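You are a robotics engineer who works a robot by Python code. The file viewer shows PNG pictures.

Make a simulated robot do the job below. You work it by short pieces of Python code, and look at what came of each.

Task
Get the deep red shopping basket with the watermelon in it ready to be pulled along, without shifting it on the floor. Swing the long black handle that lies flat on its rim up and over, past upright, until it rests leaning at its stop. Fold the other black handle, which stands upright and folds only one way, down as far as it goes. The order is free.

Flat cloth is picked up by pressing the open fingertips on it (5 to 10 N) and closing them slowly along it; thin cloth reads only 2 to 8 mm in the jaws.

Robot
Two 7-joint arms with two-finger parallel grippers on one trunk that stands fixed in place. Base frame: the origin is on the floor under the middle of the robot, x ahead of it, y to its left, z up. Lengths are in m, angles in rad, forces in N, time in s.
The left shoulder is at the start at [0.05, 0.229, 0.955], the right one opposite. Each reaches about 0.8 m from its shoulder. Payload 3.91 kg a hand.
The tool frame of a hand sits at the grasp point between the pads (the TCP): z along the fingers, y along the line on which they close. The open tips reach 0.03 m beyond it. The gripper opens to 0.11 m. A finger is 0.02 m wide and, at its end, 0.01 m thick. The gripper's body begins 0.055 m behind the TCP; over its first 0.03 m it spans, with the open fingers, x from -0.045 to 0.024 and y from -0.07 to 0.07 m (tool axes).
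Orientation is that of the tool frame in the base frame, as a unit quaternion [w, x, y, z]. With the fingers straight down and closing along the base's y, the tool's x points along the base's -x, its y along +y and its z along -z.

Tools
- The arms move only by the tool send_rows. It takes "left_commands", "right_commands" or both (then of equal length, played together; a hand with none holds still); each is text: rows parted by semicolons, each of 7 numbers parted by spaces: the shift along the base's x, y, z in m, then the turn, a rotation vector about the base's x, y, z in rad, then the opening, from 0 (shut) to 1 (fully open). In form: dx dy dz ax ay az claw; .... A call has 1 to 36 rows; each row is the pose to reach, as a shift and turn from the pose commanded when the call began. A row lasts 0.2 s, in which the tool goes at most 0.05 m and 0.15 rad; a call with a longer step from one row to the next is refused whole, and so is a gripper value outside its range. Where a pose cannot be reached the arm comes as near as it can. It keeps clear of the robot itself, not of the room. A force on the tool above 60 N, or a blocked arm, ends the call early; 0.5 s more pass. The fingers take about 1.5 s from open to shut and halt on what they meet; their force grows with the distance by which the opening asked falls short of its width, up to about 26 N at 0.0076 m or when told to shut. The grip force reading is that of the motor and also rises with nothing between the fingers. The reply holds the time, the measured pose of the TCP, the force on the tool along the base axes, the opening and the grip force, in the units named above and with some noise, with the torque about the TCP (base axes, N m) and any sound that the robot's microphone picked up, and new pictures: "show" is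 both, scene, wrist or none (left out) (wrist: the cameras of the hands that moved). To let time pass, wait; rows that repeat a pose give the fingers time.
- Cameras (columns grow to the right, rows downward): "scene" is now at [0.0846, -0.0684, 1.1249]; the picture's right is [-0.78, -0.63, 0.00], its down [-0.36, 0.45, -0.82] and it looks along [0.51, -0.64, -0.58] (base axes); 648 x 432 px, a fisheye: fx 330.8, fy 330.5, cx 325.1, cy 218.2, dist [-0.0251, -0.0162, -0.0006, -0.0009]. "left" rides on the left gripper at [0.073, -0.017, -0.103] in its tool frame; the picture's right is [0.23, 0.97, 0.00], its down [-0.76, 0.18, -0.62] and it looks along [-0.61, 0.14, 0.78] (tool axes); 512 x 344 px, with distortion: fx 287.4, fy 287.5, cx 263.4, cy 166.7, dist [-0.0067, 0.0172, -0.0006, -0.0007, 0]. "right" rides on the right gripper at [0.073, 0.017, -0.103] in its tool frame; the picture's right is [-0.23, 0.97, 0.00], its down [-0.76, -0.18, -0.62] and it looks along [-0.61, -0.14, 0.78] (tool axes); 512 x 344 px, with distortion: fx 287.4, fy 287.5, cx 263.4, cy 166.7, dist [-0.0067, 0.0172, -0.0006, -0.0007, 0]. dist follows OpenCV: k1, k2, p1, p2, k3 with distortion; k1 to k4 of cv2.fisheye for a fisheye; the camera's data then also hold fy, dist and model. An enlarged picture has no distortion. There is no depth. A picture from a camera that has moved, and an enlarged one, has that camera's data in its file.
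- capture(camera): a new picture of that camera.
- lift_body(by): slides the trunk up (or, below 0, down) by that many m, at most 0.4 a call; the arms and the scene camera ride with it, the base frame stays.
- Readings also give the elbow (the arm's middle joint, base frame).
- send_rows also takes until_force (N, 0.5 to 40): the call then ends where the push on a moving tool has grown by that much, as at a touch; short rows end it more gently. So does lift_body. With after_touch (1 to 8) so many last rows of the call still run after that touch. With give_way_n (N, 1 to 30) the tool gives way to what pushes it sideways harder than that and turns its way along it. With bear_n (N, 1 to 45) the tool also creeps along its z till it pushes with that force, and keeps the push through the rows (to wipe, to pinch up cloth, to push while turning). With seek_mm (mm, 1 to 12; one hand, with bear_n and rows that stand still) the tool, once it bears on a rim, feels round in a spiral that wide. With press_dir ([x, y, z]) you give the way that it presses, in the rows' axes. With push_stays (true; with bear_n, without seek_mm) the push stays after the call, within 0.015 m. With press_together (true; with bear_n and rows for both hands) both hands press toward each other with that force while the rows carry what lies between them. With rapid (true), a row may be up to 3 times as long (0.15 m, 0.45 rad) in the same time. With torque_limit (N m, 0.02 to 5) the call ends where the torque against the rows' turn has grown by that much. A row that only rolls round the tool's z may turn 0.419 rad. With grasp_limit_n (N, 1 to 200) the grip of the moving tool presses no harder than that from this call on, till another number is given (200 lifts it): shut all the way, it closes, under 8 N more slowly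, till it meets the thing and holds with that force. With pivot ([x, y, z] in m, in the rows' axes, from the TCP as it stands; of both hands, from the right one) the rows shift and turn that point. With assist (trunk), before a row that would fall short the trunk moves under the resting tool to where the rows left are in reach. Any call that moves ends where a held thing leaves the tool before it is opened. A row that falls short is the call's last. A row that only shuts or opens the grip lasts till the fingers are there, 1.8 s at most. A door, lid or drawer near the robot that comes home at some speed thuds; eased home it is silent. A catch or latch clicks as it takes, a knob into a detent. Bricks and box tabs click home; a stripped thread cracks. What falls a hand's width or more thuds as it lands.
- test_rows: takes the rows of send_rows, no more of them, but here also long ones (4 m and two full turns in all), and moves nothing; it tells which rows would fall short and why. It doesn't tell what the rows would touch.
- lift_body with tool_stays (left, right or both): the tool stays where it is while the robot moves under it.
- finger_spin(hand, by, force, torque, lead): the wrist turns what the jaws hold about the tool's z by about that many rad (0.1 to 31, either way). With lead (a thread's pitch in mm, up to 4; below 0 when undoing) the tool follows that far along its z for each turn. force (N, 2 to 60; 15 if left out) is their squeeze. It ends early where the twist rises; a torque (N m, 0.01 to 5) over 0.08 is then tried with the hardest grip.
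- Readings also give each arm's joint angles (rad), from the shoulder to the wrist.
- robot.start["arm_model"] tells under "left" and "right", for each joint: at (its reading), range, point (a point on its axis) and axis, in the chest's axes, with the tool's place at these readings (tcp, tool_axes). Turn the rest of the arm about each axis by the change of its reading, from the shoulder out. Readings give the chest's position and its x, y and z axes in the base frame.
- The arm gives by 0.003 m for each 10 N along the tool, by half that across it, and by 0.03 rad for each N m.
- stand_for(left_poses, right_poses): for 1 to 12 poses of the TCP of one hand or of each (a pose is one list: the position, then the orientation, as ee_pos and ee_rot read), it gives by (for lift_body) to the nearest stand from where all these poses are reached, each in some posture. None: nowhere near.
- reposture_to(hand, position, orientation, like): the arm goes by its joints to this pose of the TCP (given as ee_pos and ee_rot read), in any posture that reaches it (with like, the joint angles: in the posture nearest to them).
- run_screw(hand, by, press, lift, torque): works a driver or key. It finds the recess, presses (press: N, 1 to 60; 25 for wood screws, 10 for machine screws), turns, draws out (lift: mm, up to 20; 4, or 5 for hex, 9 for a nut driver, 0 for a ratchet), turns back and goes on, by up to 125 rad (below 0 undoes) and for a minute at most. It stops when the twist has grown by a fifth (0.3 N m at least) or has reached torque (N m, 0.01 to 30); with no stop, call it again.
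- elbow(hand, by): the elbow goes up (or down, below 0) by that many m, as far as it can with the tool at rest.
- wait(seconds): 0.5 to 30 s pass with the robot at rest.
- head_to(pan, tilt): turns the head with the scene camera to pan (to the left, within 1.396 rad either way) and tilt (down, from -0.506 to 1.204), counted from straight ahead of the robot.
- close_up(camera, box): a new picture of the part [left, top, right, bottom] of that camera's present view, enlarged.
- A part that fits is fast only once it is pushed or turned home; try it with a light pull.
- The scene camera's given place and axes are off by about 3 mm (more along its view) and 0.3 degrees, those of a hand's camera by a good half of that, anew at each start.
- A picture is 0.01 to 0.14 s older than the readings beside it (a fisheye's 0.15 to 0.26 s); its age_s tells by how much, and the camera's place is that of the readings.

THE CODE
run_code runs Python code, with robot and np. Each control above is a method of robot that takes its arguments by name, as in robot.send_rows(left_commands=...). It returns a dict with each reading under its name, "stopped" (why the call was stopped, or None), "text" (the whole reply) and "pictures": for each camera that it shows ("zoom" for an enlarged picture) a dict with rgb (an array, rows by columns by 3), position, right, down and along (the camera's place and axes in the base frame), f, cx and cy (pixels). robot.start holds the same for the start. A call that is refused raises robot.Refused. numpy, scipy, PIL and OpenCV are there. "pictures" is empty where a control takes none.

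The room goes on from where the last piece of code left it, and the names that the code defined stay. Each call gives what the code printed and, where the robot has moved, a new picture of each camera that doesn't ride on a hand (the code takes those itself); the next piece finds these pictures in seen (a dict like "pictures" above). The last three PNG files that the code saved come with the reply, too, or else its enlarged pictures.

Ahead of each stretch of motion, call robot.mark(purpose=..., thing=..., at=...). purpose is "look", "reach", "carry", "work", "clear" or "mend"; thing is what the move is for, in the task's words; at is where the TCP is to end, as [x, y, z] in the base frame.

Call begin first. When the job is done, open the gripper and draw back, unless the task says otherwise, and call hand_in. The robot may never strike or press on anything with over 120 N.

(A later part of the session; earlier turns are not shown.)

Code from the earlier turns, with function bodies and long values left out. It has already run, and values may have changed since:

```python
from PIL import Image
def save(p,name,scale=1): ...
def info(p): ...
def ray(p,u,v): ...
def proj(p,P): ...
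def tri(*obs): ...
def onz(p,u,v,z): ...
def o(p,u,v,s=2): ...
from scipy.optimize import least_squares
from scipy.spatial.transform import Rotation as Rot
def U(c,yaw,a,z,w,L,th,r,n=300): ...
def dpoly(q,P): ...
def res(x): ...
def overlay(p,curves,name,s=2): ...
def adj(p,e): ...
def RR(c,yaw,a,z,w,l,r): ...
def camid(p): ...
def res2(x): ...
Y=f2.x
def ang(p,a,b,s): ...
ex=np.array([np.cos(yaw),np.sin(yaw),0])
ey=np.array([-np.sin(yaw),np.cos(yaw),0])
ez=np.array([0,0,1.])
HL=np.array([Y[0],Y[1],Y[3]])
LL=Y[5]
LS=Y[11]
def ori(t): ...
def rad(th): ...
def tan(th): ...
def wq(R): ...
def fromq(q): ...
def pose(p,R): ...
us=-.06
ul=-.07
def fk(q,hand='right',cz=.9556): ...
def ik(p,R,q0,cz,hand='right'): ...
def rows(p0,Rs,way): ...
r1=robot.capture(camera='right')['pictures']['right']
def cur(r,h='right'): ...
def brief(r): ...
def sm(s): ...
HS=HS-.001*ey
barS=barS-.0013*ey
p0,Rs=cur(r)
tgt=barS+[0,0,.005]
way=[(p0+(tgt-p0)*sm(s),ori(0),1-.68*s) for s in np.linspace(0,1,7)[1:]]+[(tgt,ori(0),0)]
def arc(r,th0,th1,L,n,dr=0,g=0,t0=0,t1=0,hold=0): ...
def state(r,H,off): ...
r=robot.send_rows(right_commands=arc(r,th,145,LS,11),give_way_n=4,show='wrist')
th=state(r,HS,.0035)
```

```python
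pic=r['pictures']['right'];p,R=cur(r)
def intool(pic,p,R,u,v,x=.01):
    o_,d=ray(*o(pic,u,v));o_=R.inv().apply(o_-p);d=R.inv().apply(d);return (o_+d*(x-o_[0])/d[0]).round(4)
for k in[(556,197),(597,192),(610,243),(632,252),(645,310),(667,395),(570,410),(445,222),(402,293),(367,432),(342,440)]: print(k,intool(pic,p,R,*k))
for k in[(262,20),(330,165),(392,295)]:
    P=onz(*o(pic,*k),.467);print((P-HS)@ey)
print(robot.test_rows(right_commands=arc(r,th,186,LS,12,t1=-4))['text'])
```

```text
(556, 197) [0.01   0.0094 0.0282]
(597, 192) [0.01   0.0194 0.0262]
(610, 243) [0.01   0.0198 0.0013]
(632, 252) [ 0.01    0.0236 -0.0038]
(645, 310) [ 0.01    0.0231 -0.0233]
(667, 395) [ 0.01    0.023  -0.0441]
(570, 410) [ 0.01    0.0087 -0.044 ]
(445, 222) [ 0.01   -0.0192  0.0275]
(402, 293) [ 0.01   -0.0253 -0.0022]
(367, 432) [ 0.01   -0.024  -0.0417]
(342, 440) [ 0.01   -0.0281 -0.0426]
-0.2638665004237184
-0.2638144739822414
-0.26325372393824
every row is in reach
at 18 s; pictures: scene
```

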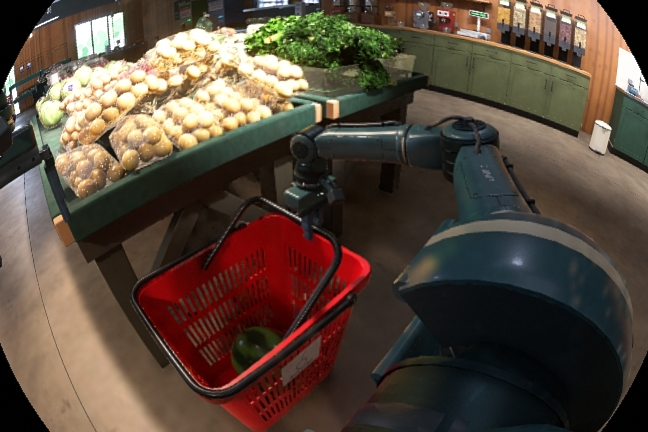

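```python
r=robot.send_rows(right_commands=arc(r,th,182.5,.232,26),give_way_n=4,until_force=5,show='wrist');brief(r);th=state(r,HS,.0035)
overlay(r['pictures']['right'],[],'r2.png')
z=robot.close_up(camera='scene',box=[180,170,400,360])['pictures']['zoom'];save(z,'z.png',1.5)
```

```text
clock: 20.6
right_ee_pos: [0.4635, -0.5368, 0.5175]
right_ee_rot: [0.001, 0.029, 1.0, 0.0]
right_ft_force: [0.5, 1.7, 0.3]
right_moment: [0.01, -0.04, -0.03]
right_opening: 0.018
right_grasp_force: 7.4
right_joint angles: [1.435, 1.183, -1.812, 1.166, 1.672, -1.213, 0.028]
right_elbow: [0.181, -0.5102, 0.8079]
right joints allow a turn about the tool's z of: [2.967, -2.967]
stopped in row 11 (right hand): the force on the tool changed by as much as was asked; the commanded pose now lies on the row's line, as far along as the tool got
angle 158.9 radius 0.2323 u -0.0601 F rad -1.5 tan -0.9 ax 0.4 stopped in row 11 (right hand): the force on the tool changed by as much as was asked; the commanded pose now lies on the row's line, as far along as the tool got
at 21 s; pictures: scene, r2.png, z.png
```

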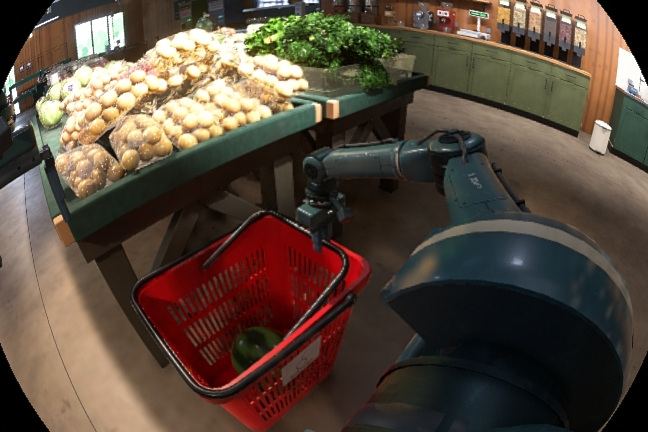

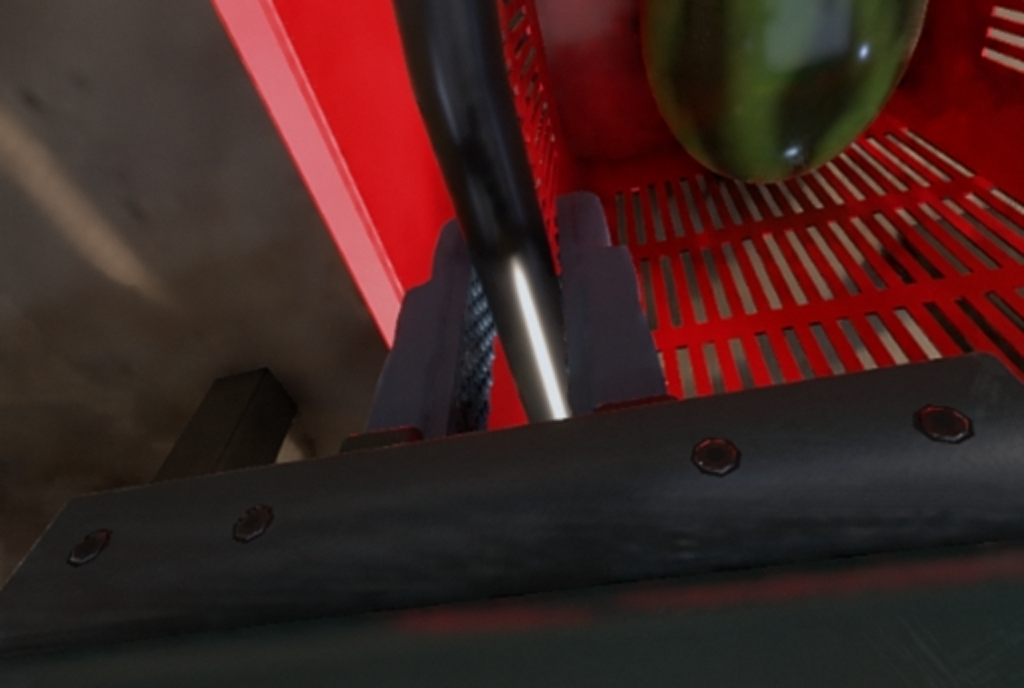

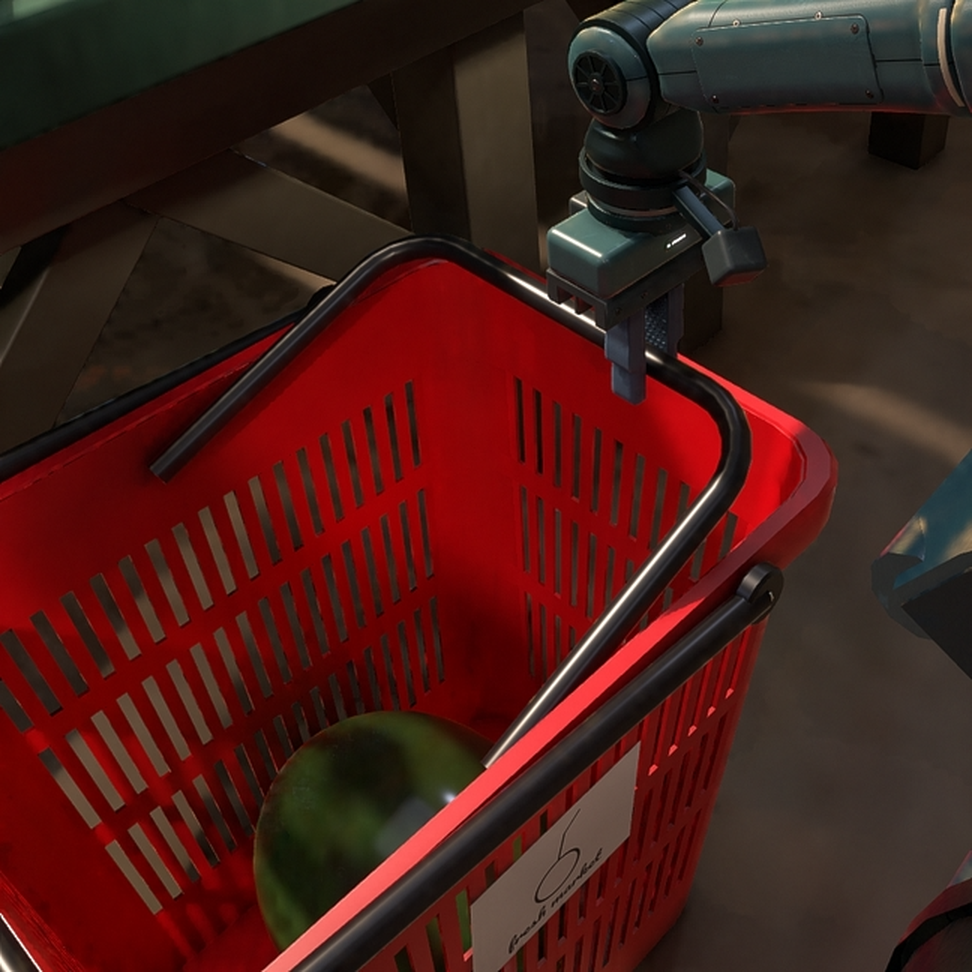

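```python
r=robot.send_rows(right_commands=arc(r,th,182.5,.232,22),give_way_n=3,until_force=8,show='wrist');brief(r);th=state(r,HS,.0035)
overlay(r['pictures']['right'],[],'r2.png')
z=robot.close_up(camera='scene',box=[180,170,400,360])['pictures']['zoom'];save(z,'z.png',1.5)
```

```text
clock: 21.5
right_ee_pos: [0.4643, -0.5366, 0.516]
right_ee_rot: [0.001, 0.029, 1.0, 0.0]
right_ft_force: [1.5, 1.2, 0.3]
right_moment: [0.07, -0.03, 0.04]
right_opening: 0.018
right_grasp_force: 7.6
right_joint angles: [1.428, 1.183, -1.806, 1.164, 1.67, -1.211, 0.028]
right_elbow: [0.1832, -0.5084, 0.8087]
right joints allow a turn about the tool's z of: [2.967, -2.967]
stopped in row 3 (right hand): the force on the tool changed by as much as was asked; the commanded pose now lies on the row's line, as far along as the tool got
angle 159.2 radius 0.2315 u -0.0593 F rad -1.1 tan -0.7 ax 1.4 stopped in row 3 (right hand): the force on the tool changed by as much as was asked; the commanded pose now lies on the row's line, as far along as the tool got
at 22 s; pictures: scene, r2.png, z.png
```

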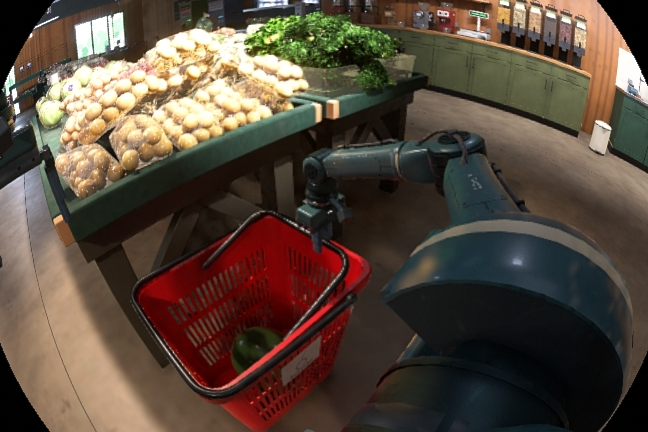

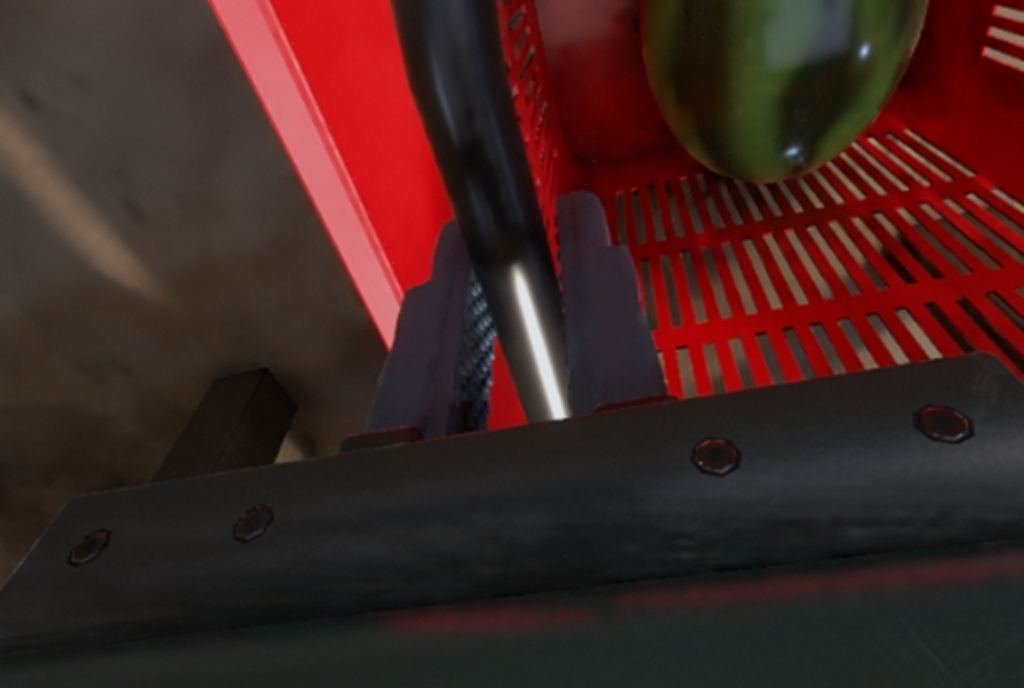

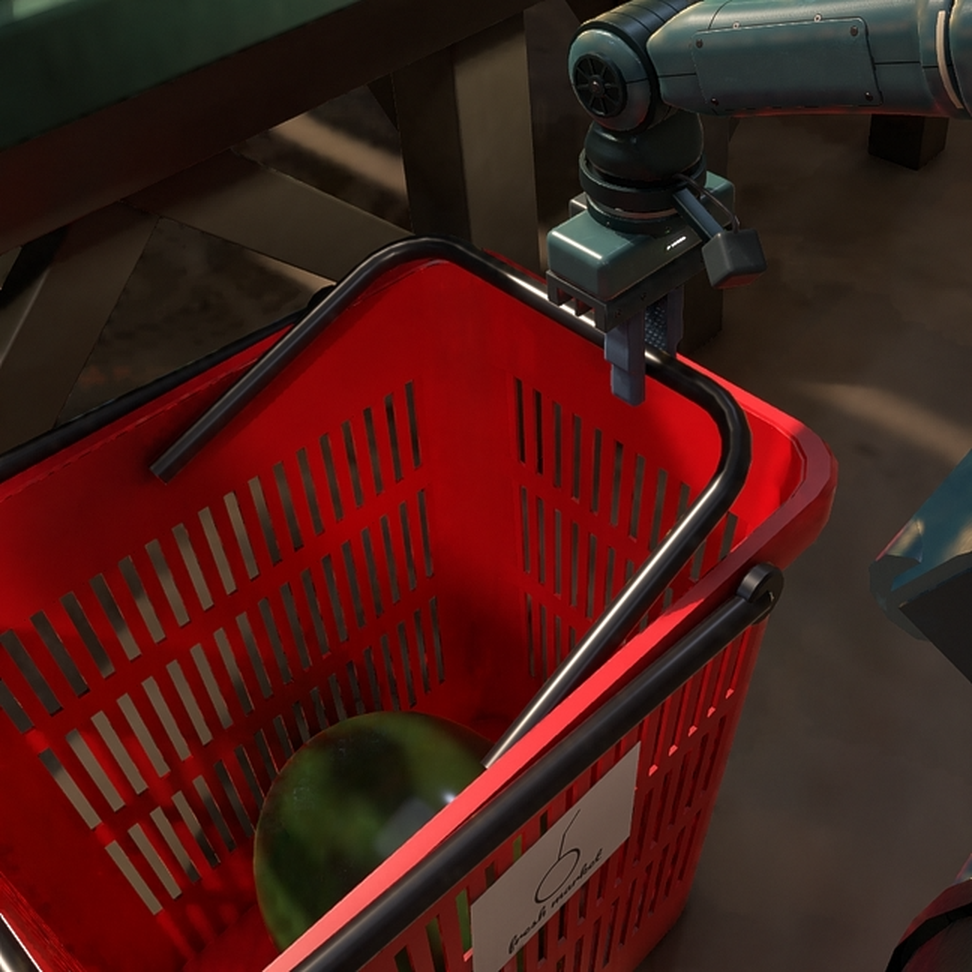

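```python
TL=-22
barL=HL+ul*ex+LL*rad(np.degrees(Y[6]));zt=ori(TL).as_matrix()[:,2]
preL=barL-.07*zt
p0,Rs=cur(r)
up=p0+[0,0,.06]
robot.mark(purpose='clear',thing='folded black handle',at=[float(v) for v in up])
r=robot.send_rows(right_commands=rows(p0,Rs,[(p0,Rs,.38),(p0+[0,0,.012],Rs,.38),(p0+[0,0,.036],Rs,.38),(up,Rs,.38)]));brief(r)
if r['stopped'] is None:
    p0,Rs=cur(r);pl,Rl=cur(r,'left')
    def bez(P,s): return (1-s)**3*P[0]+3*s*(1-s)**2*P[1]+3*s*s*(1-s)*P[2]+s**3*P[3]
    C=[p0,p0+[0,.08,.04],preL+[0,-.08,.06],preL];S=np.linspace(0,1,19)[1:]
    W=[(bez(C,.5*s+.5*sm(s)),ori(TL*sm(s)),.42) for s in S]
    WL=[(pl+np.array([-.04,.19,0])*sm(min(1,s*1.4)),Rl,1) for s in S]
    t=robot.test_rows(right_commands=rows(p0,Rs,W),left_commands=rows(pl,Rl,WL))['text'];print(t)
    if 'every row' in t:
        robot.mark(purpose='reach',thing='long black handle',at=[float(v) for v in barL-.019*zt])
        r=robot.send_rows(right_commands=rows(p0,Rs,W),left_commands=rows(pl,Rl,WL));brief(r)
        r3=robot.capture(camera='right')['pictures']['right'];overlay(r3,[],'r3.png')
        print(proj(r3,[barL+k*ex for k in(-.03,0,.05,.1)])*2)
```

```text
clock: 23.2
right_ee_pos: [0.4644, -0.537, 0.5767]
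right_ee_rot: [0.002, 0.029, 1.0, 0.0]
right_ft_force: [-1.2, 0.3, 0.6]
right_moment: [0.05, 0.01, 0.01]
right_opening: 0.0417
right_grasp_force: 0.2
right_joint angles: [1.536, 1.239, -1.749, 1.239, 1.628, -1.367, 0.054]
right_elbow: [0.1717, -0.516, 0.8224]
right joints allow a turn about the tool's z of: [2.967, -2.967]
every row is in reach
clock: 27.3
right_ee_pos: [0.4785, -0.0804, 0.5405]
right_ee_rot: [-0.008, 0.029, 0.981, -0.19]
right_ft_force: [0.7, 0.2, 1.3]
right_moment: [-0.01, 0.01, 0.0]
right_opening: 0.0456
right_grasp_force: 0.0
right_joint angles: [1.48, 0.192, -1.822, 1.36, 1.422, -1.653, 1.255]
right_elbow: [0.3544, -0.2701, 0.8017]
left joints allow a turn about the tool's z of: [4.014, -2.094]
right joints allow a turn about the tool's z of: [1.745, -4.189]
[[501.58085851  81.78009423]
 [525.71555745 178.75188851]
 [556.80772698 303.78772643]
 [580.15340471 397.81103465]]
at 27 s; pictures: scene, r3.png
```

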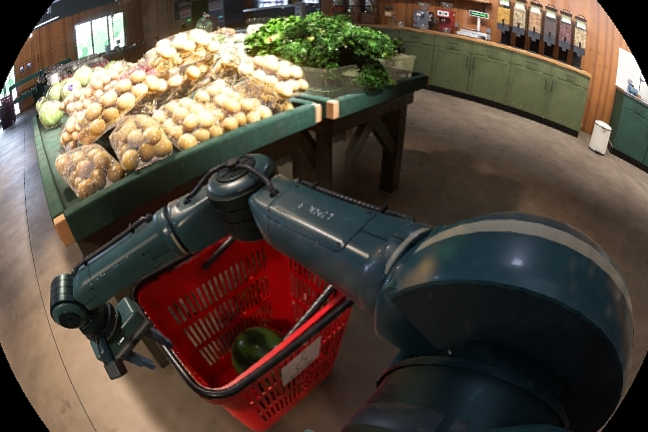

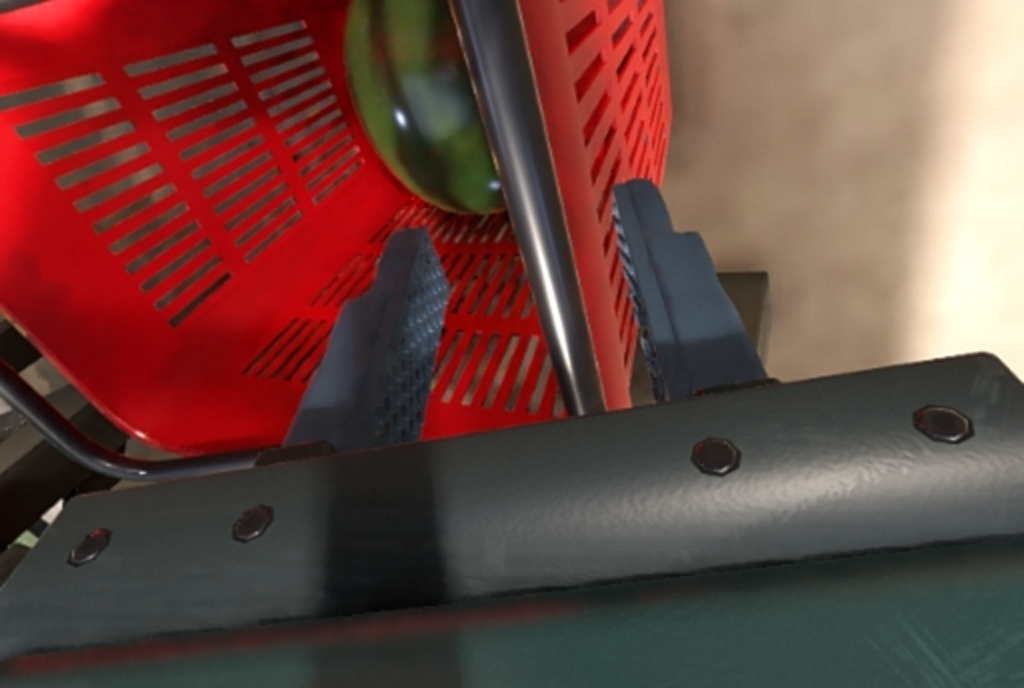

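```python
z3=robot.close_up(camera='right',box=[200,0,350,110])['pictures']['zoom'];overlay(z3,[np.array([barL-.05*ex,barL+.1*ex])],'z3.png')
im=Image.fromarray(r1['rgb']).crop((400,0,480,100)).resize((800,1000),Image.BICUBIC);im.save('c.png')
print((proj(r1,[barL+k*ex for k in(-.03,0,.05,.1)])+.5-[400,0])*10)
print((proj(r1,[barL+k*ex+.003*ez for k in(-.03,0,.05,.1)])+.5-[400,0])*10)
```

```text
[[ 648.24751566 -825.78514925]
 [ 579.79937056 -441.14130399]
 [ 490.82581049   91.65294092]
 [ 421.56094868  528.14882866]]
[[ 665.61545736 -827.97926586]
 [ 595.34088598 -439.98149087]
 [ 504.14752758   96.58970254]
 [ 433.25855706  535.52307211]]
at 27 s; pictures: z3.png, c.png
```

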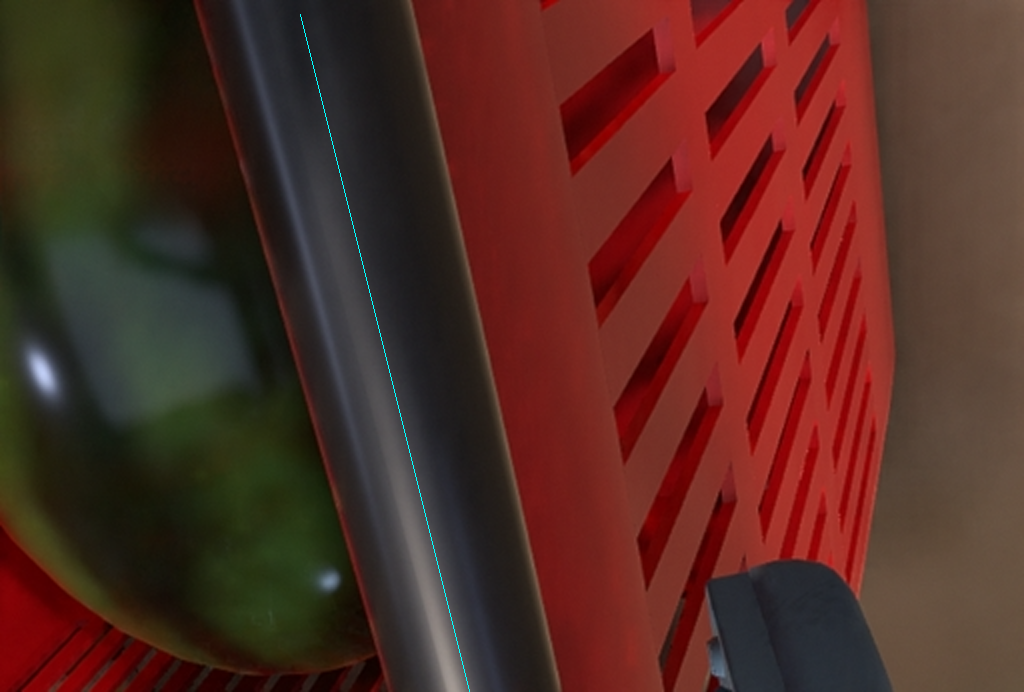

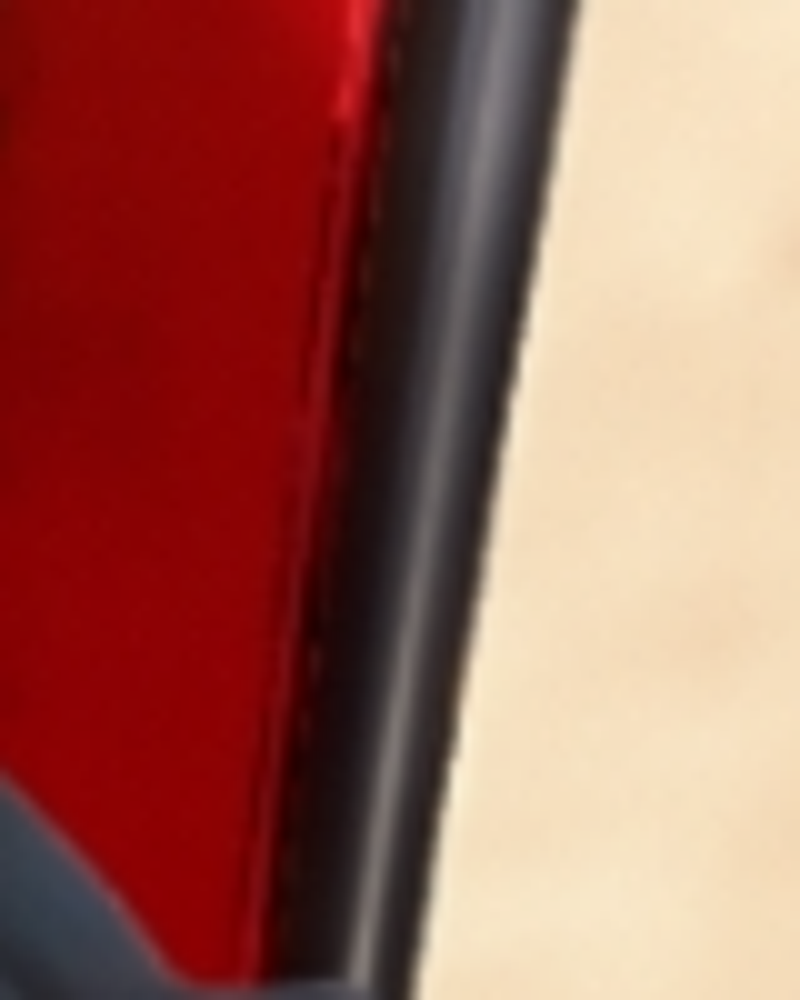

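```python
p0,Rs=cur(r);tgt=barL-.0165*zt
W=[(p0+(tgt-p0)*sm(s),ori(TL),.42-.1*s) for s in np.linspace(0,1,6)[1:]]+[(tgt,ori(TL),0)]
r=robot.send_rows(right_commands=rows(p0,Rs,W),grasp_limit_n=10,show='wrist');brief(r);print(tgt)
overlay(r['pictures']['right'],[],'r2.png');th=state(r,HL,.0175)
z=robot.close_up(camera='scene',box=[120,310,240,432])['pictures']['zoom'];save(z,'z.png',1.5)
```

```text
clock: 30.2
right_ee_pos: [0.4775, -0.1009, 0.4908]
right_ee_rot: [-0.004, 0.026, 0.982, -0.189]
right_ft_force: [1.9, 3.2, 0.5]
right_moment: [0.0, 0.01, -0.02]
right_opening: 0.018
right_grasp_force: 10.4
right_joint angles: [1.41, 0.222, -1.883, 1.342, 1.358, -1.555, 1.237]
right_elbow: [0.3535, -0.2802, 0.7788]
right joints allow a turn about the tool's z of: [1.745, -4.189]
[ 0.47748352 -0.10148143  0.49132563]
angle 3.2 radius 0.3752 u -0.0700 F rad 3.3 tan 0.3 ax 1.7 None
at 30 s; pictures: scene, r2.png, z.png
```

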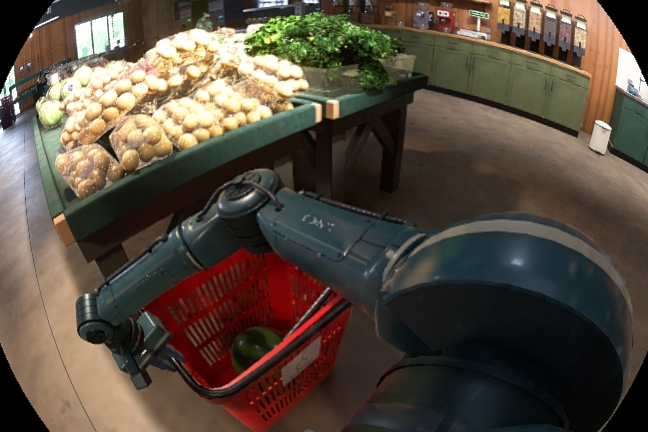

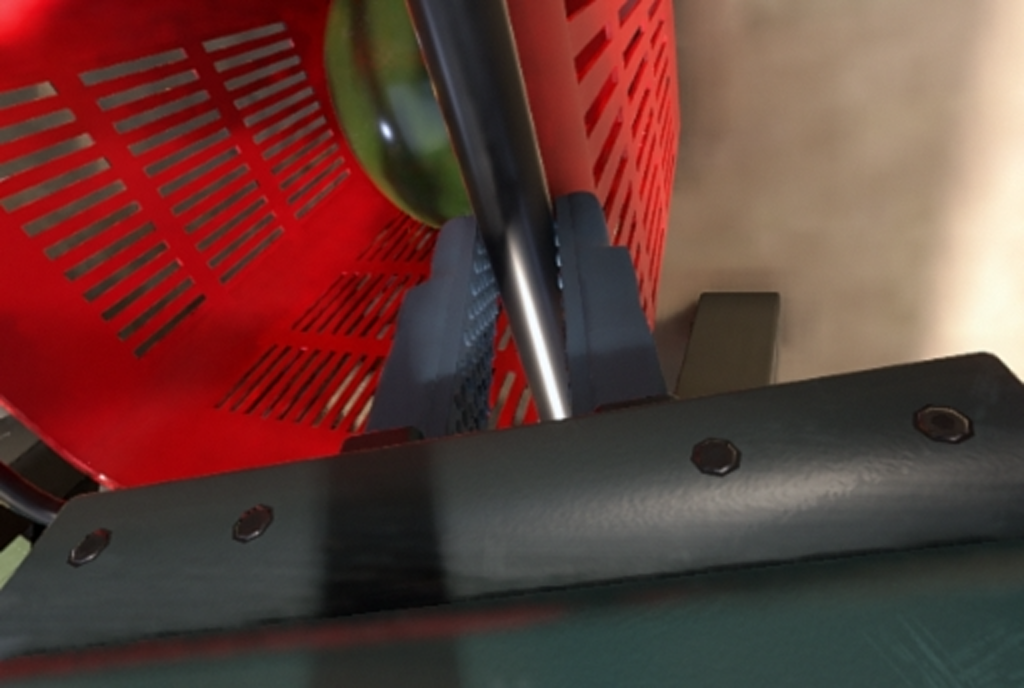

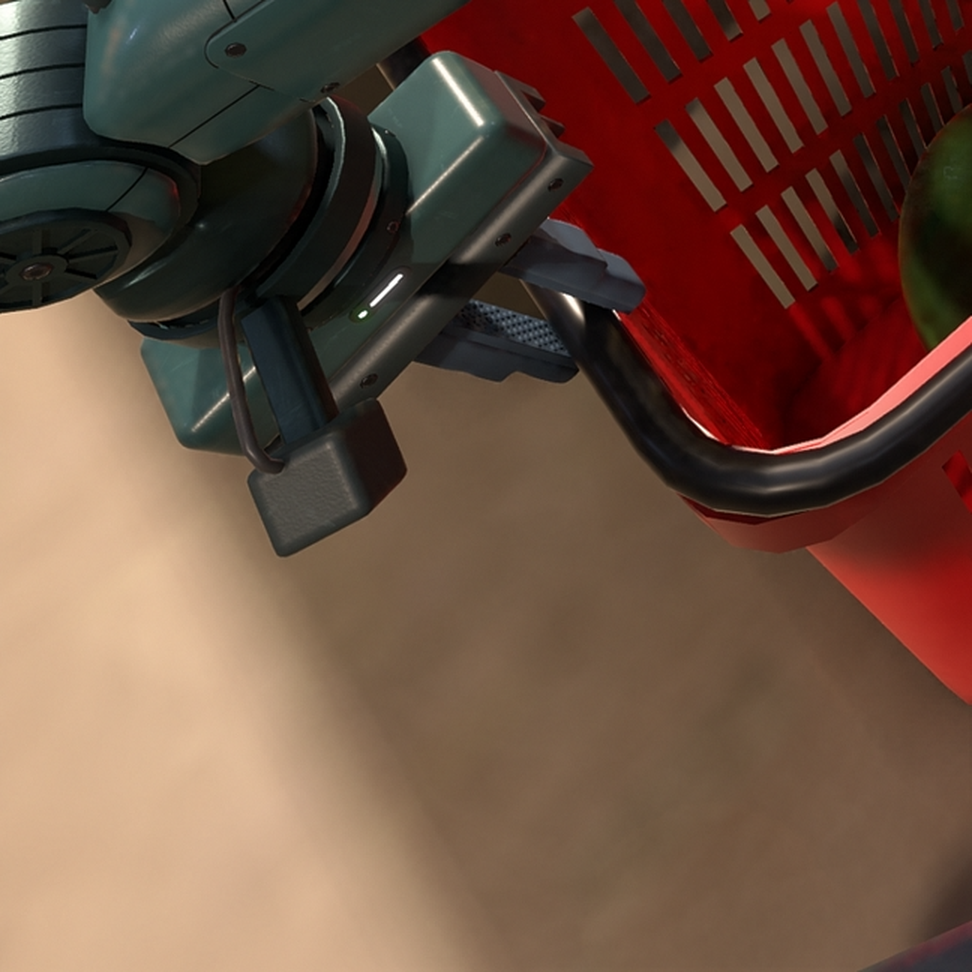

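```python
OFF=.0175
def arcL(r,th0,th1,n,t0,t1,dr=0,g=0):
    p0,Rs=cur(r);b0=p0+OFF*Rs.as_matrix()[:,2];W=[]
    for s in np.linspace(0,1,n+1)[1:]:
        R=Rot.from_rotvec(ex*np.radians((t1-t0)*s))*Rs
        b=b0+(LL+dr*s)*rad(th0+(th1-th0)*s)-LL*rad(th0)
        W.append((b-OFF*R.as_matrix()[:,2],R,g))
    return rows(p0,Rs,W)
p0,Rs=cur(r)
W=[(HL+ul*ex+LL*rad(a)-OFF*ori(t).as_matrix()[:,2],ori(t),0) for a in np.arange(8,131,6) for t in[np.interp(a,[3,30],[-22,-8])]]
t=robot.test_rows(right_commands=rows(p0,Rs,W))['text'];print(t)
robot.mark(purpose='work',thing='long black handle',at=[float(v) for v in HL+ul*ex+LL*rad(115)+OFF*ez])
r=robot.send_rows(right_commands=arcL(r,th,30,14,-22,-8,dr=.0005),give_way_n=4,show='wrist');brief(r);th=state(r,HL,OFF)
overlay(r['pictures']['right'],[],'r2.png')
```

```text
right hand would fall short: row 21 (row 21: the arm is stretched; short by 0.006 m and 0.0 rad; the last pose is in reach with the trunk moved by 0.05 m; with assist the robot looks for a place from which the rows are in reach)
clock: 33.4
right_ee_pos: [0.4744, -0.1566, 0.6589]
right_ee_rot: [0.0, 0.027, 0.997, -0.068]
right_ft_force: [0.7, -0.9, -1.4]
right_moment: [0.07, -0.04, -0.02]
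right_opening: 0.018
right_grasp_force: 10.2
right_joint angles: [1.637, 0.597, -1.616, 1.681, 1.564, -1.677, 1.133]
right_elbow: [0.3185, -0.3864, 0.8501]
right joints allow a turn about the tool's z of: [1.745, -4.014]
angle 30.2 radius 0.3737 u -0.0700 F rad -1.4 tan -0.8 ax 0.7 None
at 33 s; pictures: scene, r2.png
```

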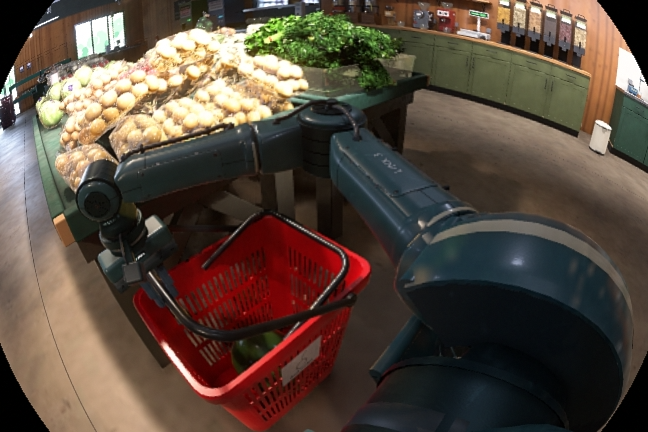

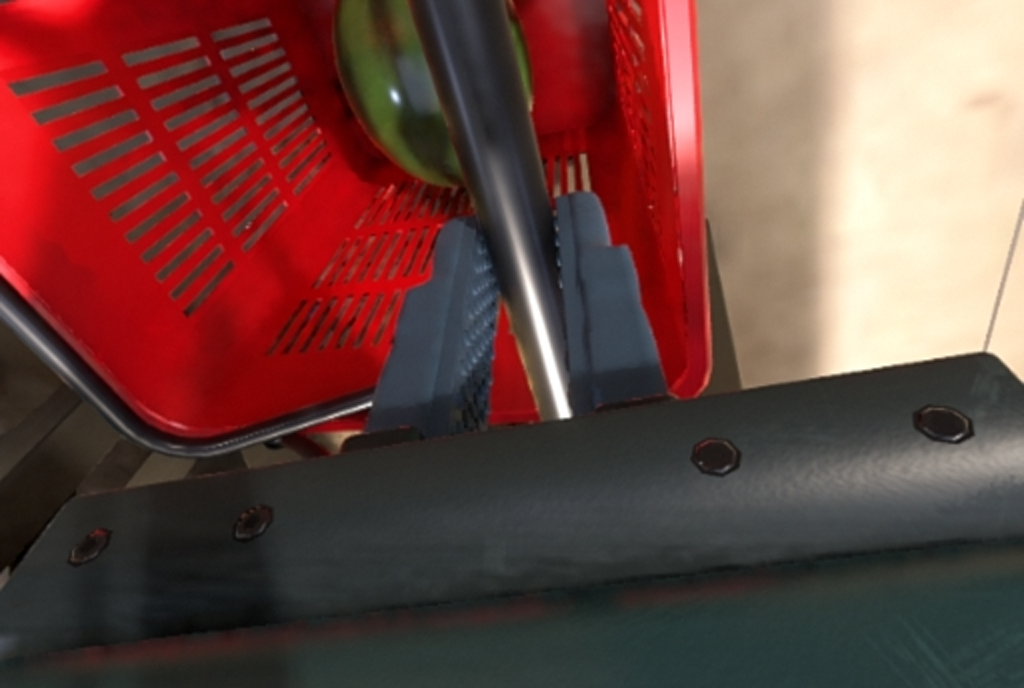

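```python
z=robot.close_up(camera='scene',box=[115,250,205,340])['pictures']['zoom']
p,R=cur(r);zt_=R.as_matrix()[:,2]
overlay(z,[np.array([p+k*zt_-.05*ex,p+k*zt_+.1*ex]) for k in(.0175,)],'z.png',1.5)
z4=robot.close_up(camera='right',box=[180,20,350,215])['pictures']['zoom']
yt=R.as_matrix()[:,1]
overlay(z4,[np.array([p+k*zt_-.04*ex+s*yt,p+k*zt_+.1*ex+s*yt]) for k in(.0175,) for s in(-.009,.009)],'z4.png',2)
l2=robot.capture(camera='left')['pictures']['left'];overlay(l2,[],'l2.png')
```

```text
at 33 s; pictures: z.png, z4.png, l2.png
```

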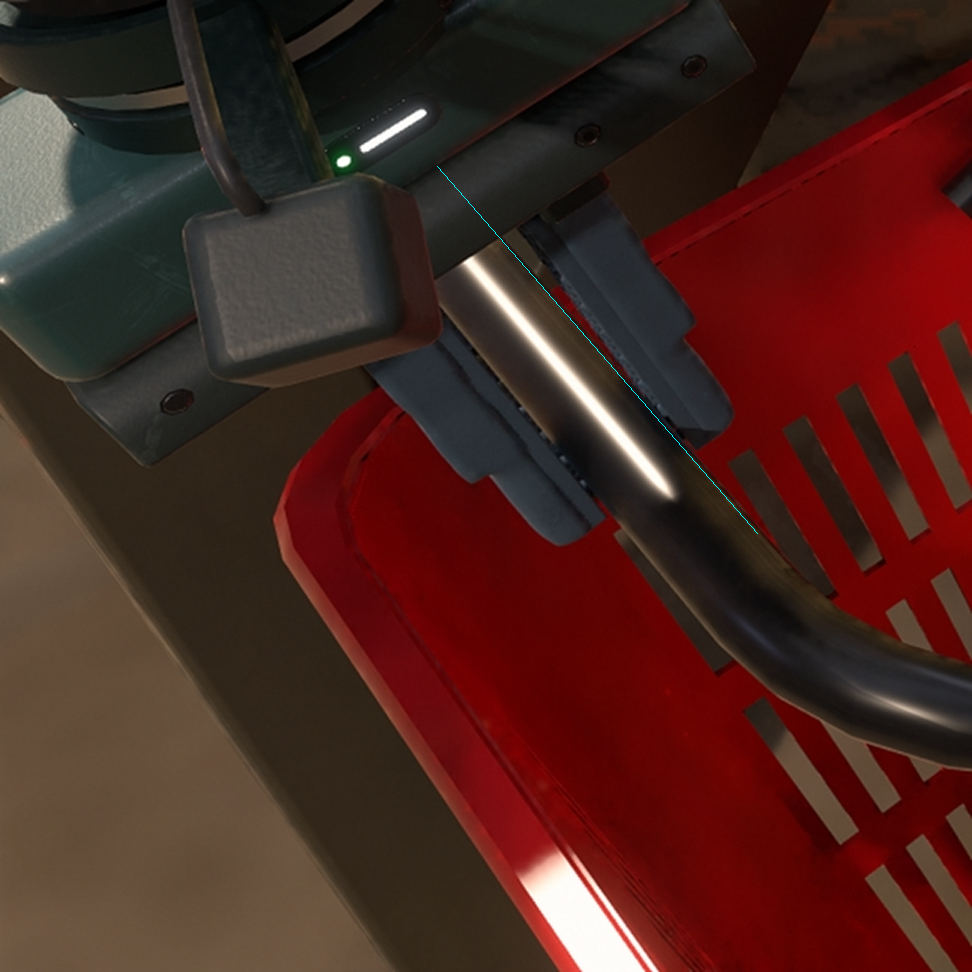

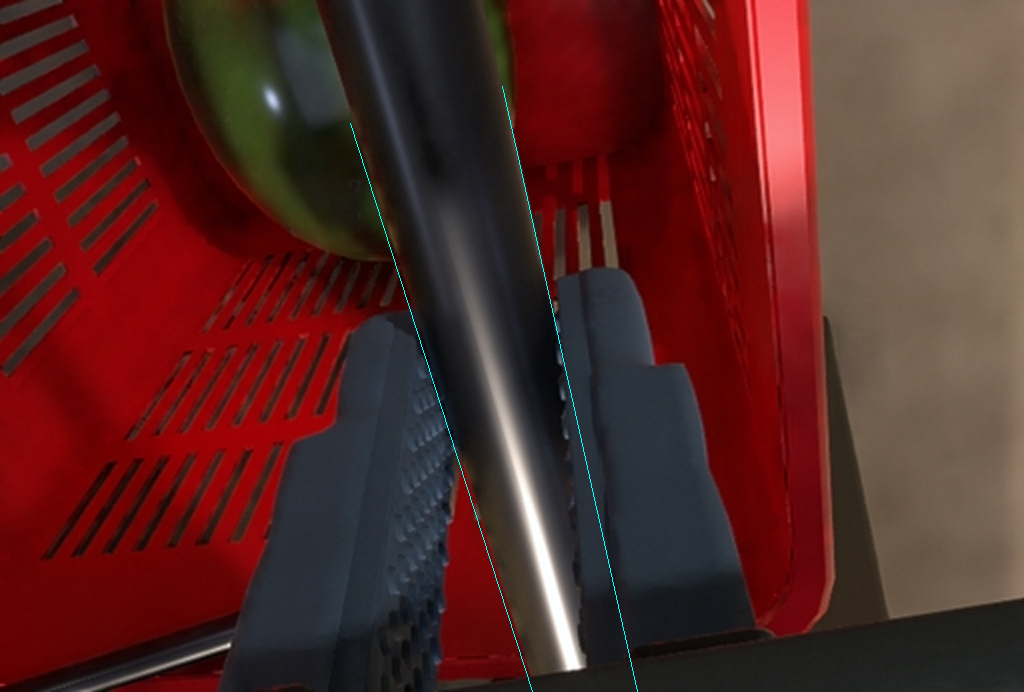

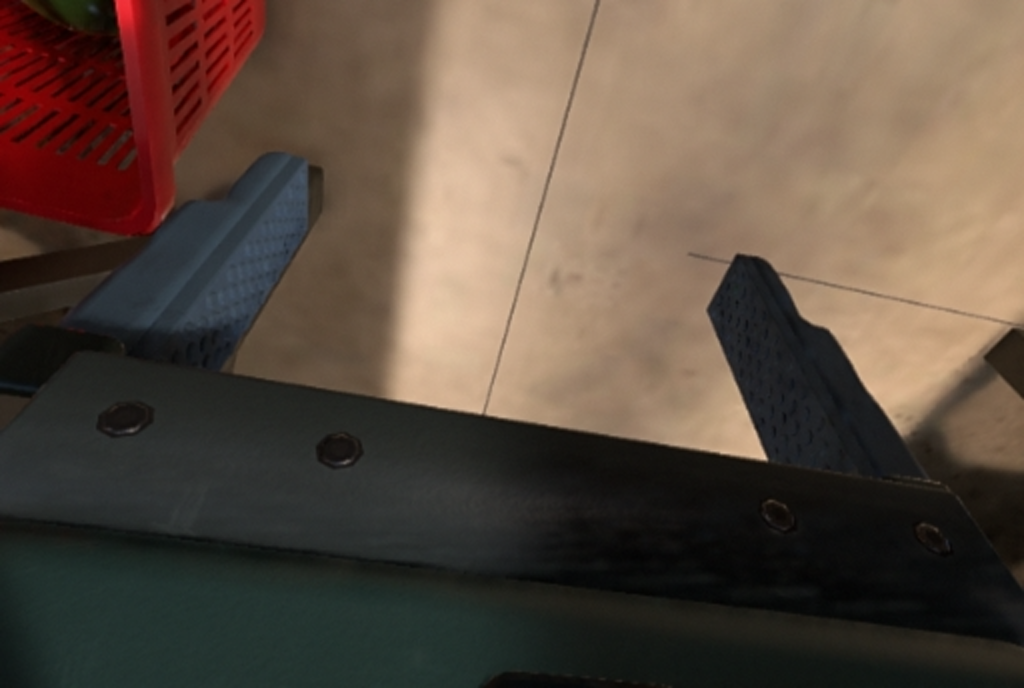

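```python
ra=r['pictures']['right']
r=robot.send_rows(right_commands=arcL(r,th,65,15,-8,-8,dr=-.006),give_way_n=4,show='wrist');brief(r);th=state(r,HL,OFF)
def handzoom(r,name):
    p,R=cur(r);M=R.as_matrix()
    z=robot.close_up(camera='right',box=[180,20,350,215])['pictures']['zoom']
    overlay(z,[np.array([p+.0175*M[:,2]-.04*ex+s*M[:,1],p+.0175*M[:,2]+.1*ex+s*M[:,1]]) for s in(-.009,.009)],name,2);return z
z5=handzoom(r,'z5.png')
```

```text
clock: 36.9
right_ee_pos: [0.4626, -0.3216, 0.8081]
right_ee_rot: [0.007, 0.025, 0.997, -0.071]
right_ft_force: [6.8, 0.4, 1.1]
right_moment: [0.13, -0.17, 0.07]
right_opening: 0.018
right_grasp_force: 10.3
right_joint angles: [1.868, 0.946, -1.459, 1.634, 1.649, -1.991, 0.735]
right_elbow: [0.2385, -0.4672, 0.8931]
right joints allow a turn about the tool's z of: [2.269, -3.665]
angle 65.0 radius 0.3722 u -0.0725 F rad 1.3 tan -0.2 ax 6.8 None
at 37 s; pictures: scene, z5.png
```

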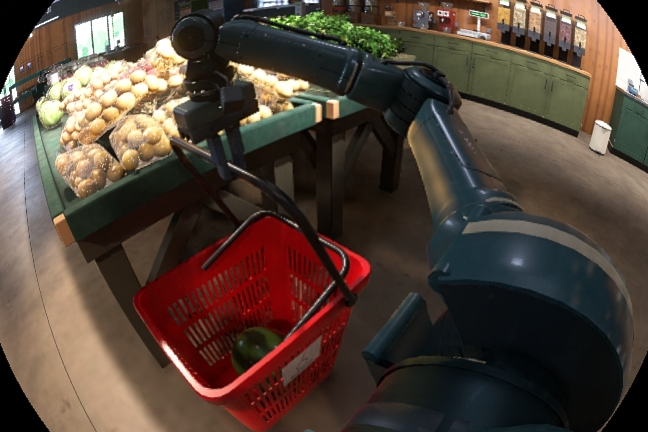

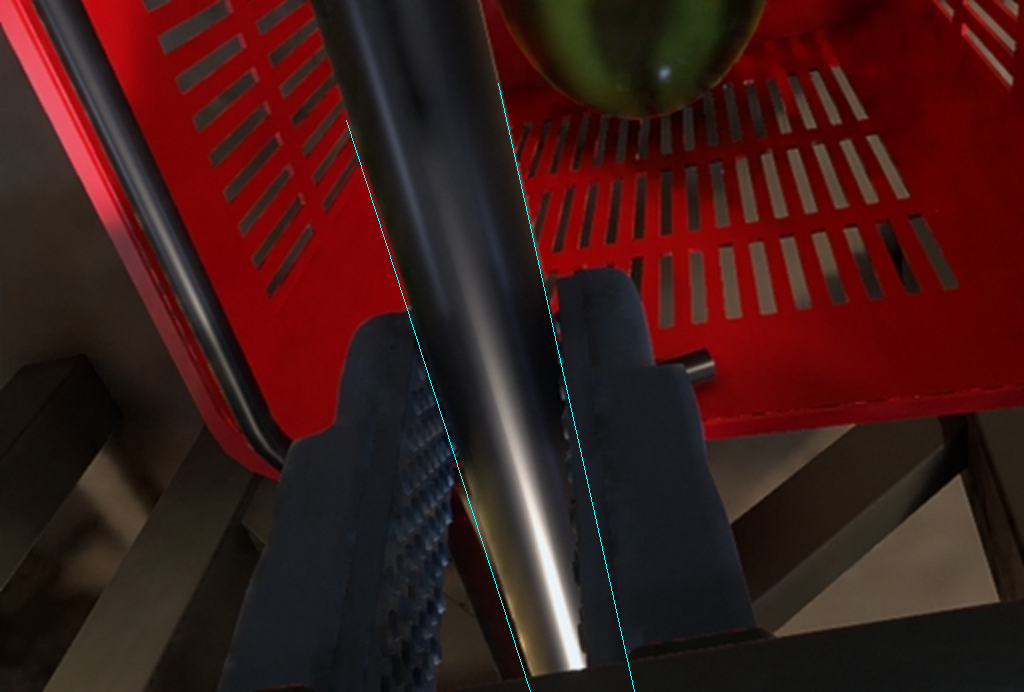

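```python
qn=np.array(r['right_joint angles']);czn=r['chest position'][2];print(czn)
def ik_el(p,R,q0,cz,ezl):
    def f(q):
        P,M,pts=fk(q,'right',cz);return np.r_[P-p,.2*(Rot.from_matrix(M)*R.inv()).as_rotvec(),.1*(pts[3][2]-ezl)]
    s=least_squares(f,q0);return s.x,np.linalg.norm(s.fun[:6])
for el in(.895,.95):
  for t in(-8,0,8):
    print(el,t,[(a,ik_el(HL+ul*ex+.372*rad(a)-OFF*ori(t).as_matrix()[:,2],ori(t),qn,czn,el)[0][[3,5]].round(2).tolist()) for a in(65,75,90,100,110,120)])
```

```text
0.8332
0.895 -8 [(65, [1.61, -2.0]), (75, [1.52, -2.06]), (90, [1.32, -2.07]), (100, [1.16, -2.03]), (110, [0.95, -1.94]), (120, [0.66, -1.81])]
0.895 0 [(65, [1.58, -1.91]), (75, [1.47, -1.99]), (90, [1.25, -2.05]), (100, [1.05, -2.03]), (110, [0.79, -1.98]), (120, [0.28, -1.91])]
0.895 8 [(65, [1.56, -1.82]), (75, [1.43, -1.92]), (90, [1.17, -2.02]), (100, [0.93, -2.05]), (110, [0.57, -2.04]), (120, [0.14, -1.91])]
0.95 -8 [(65, [1.61, -1.79]), (75, [1.52, -1.85]), (90, [1.32, -1.85]), (100, [1.16, -1.81]), (110, [0.95, -1.72]), (120, [0.66, -1.57])]
0.95 0 [(65, [1.58, -1.71]), (75, [1.47, -1.78]), (90, [1.25, -1.83]), (100, [1.05, -1.81]), (110, [0.79, -1.75]), (120, [0.33, -1.65])]
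0.95 8 [(65, [1.56, -1.63]), (75, [1.43, -1.72]), (90, [1.17, -1.81]), (100, [0.93, -1.83]), (110, [0.57, -1.8]), (120, [0.17, -1.78])]
at 37 s; pictures: none, as the robot has not moved
```

```python
r=robot.elbow(hand='right',by=.05);brief(r);th=state(r,HL,OFF)
print(robot.test_rows(right_commands=arcL(r,th,122,26,-8,-8))['text'])
```

```text
clock: 38.0
right_ee_pos: [0.4625, -0.3218, 0.8082]
right_ee_rot: [0.009, 0.025, 0.997, -0.073]
right_ft_force: [6.3, 1.0, 2.0]
right_moment: [0.07, -0.18, 0.05]
right_opening: 0.018
right_grasp_force: 10.1
right_joint angles: [2.143, 0.932, -1.841, 1.635, 1.791, -1.826, 0.709]
right_elbow: [0.222, -0.4648, 0.9373]
angle 65.0 radius 0.3721 u -0.0725 F rad 2.4 tan -0.4 ax 6.2 None
every row is in reach
at 38 s; pictures: scene
```

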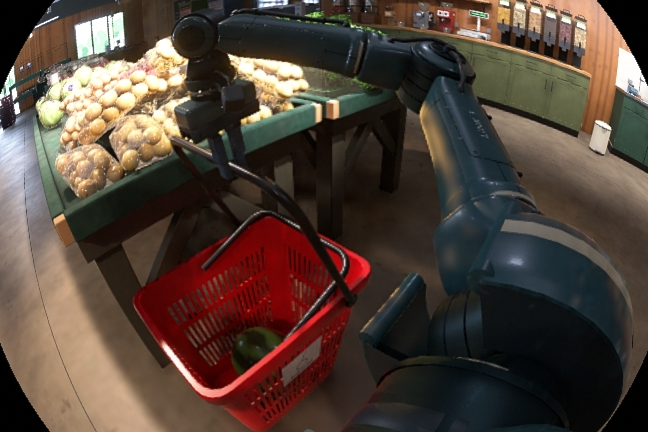

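```python
def arcL2(r,th0,th1,n,dt=0,dr=0,du=0,g=0):
    p0,Rs=cur(r);b0=p0+OFF*Rs.as_matrix()[:,2];W=[]
    for i,s in enumerate(np.linspace(0,1,n+1)[1:]):
        R=Rot.from_rotvec(ex*np.radians(dt*s))*Rs
        b=b0+(.372+dr*s)*rad(th0+(th1-th0)*s)-.372*rad(th0)+ex*du*min(1,(i+1)/2)
        W.append((b-OFF*R.as_matrix()[:,2],R,g))
    return rows(p0,Rs,W)
r=robot.send_rows(right_commands=arcL2(r,th,94,13,du=.0025,dr=-.001));brief(r);th=state(r,HL,OFF)
z5=handzoom(r,'z5.png')
```

```text
clock: 41.0
right_ee_pos: [0.4546, -0.5044, 0.841]
right_ee_rot: [0.007, 0.023, 0.997, -0.072]
right_ft_force: [2.2, 0.3, 0.4]
right_moment: [0.05, -0.1, 0.07]
right_opening: 0.018
right_grasp_force: 10.9
right_joint angles: [2.238, 1.124, -1.894, 1.29, 1.607, -1.93, 0.147]
right_elbow: [0.17, -0.5005, 0.9219]
right joints allow a turn about the tool's z of: [2.793, -3.142]
angle 94.0 radius 0.3710 u -0.0704 F rad 0.4 tan -0.4 ax 2.2 None
at 41 s; pictures: scene, z5.png
```

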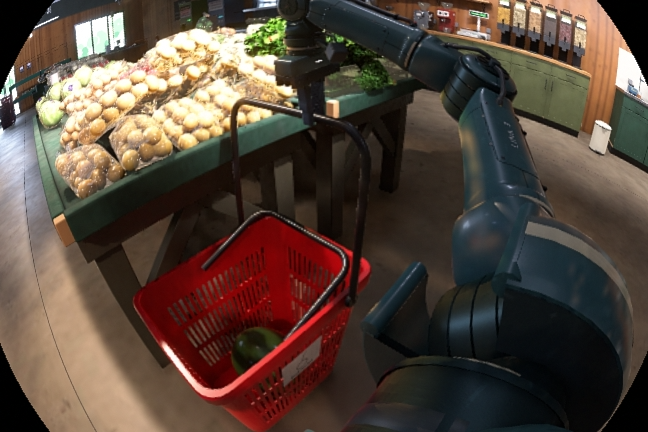

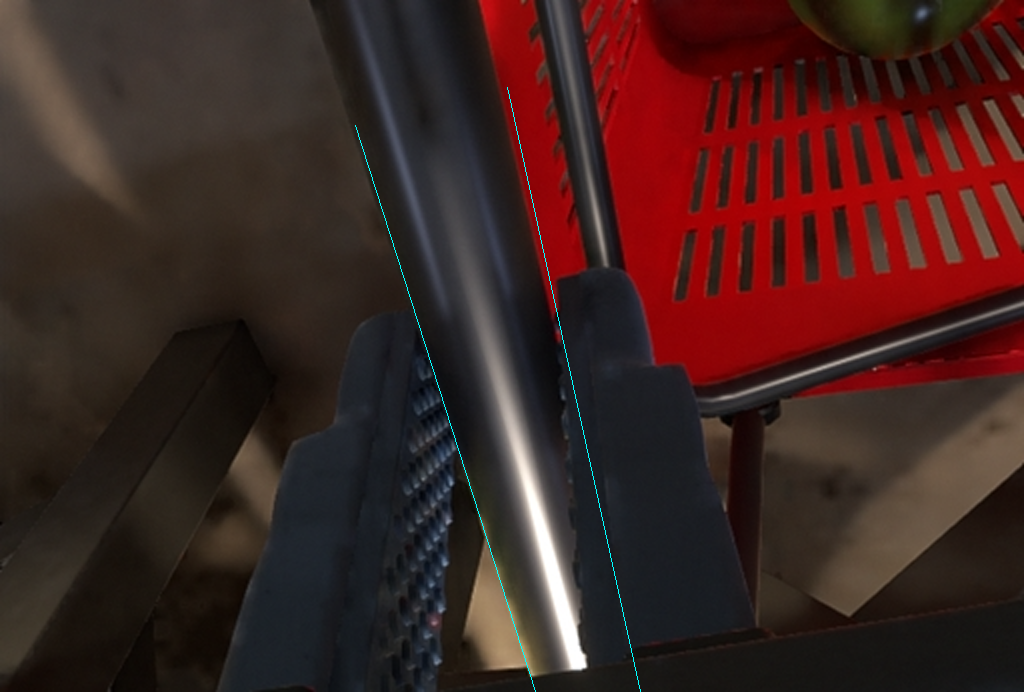

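```python
c=arcL2(r,th,126,36,dt=-7,du=.0005)
print(robot.test_rows(right_commands=c)['text'])
r=robot.send_rows(right_commands=c,until_force=4);brief(r);th=state(r,HL,OFF)
z5=handzoom(r,'z5.png')
```

```text
every row is in reach
clock: 45.7
right_ee_pos: [0.4503, -0.6007, 0.8215]
right_ee_rot: [0.005, 0.022, 0.994, -0.106]
right_ft_force: [-1.1, -0.5, -1.7]
right_moment: [-0.1, 0.0, -0.04]
right_opening: 0.018
right_grasp_force: 9.7
right_joint angles: [2.222, 1.152, -1.963, 1.063, 1.471, -1.84, -0.14]
right_elbow: [0.1684, -0.5049, 0.912]
right joints allow a turn about the tool's z of: [3.142, -2.793]
stopped in row 19 (right hand): the force on the tool changed by as much as was asked; the commanded pose now lies on the row's line, as far along as the tool got
angle 109.3 radius 0.3718 u -0.0695 F rad -1.4 tan 1.1 ax -1.1 stopped in row 19 (right hand): the force on the tool changed by as much as was asked; the commanded pose now lies on the row's line, as far along as the tool got
at 46 s; pictures: scene, z5.png
```

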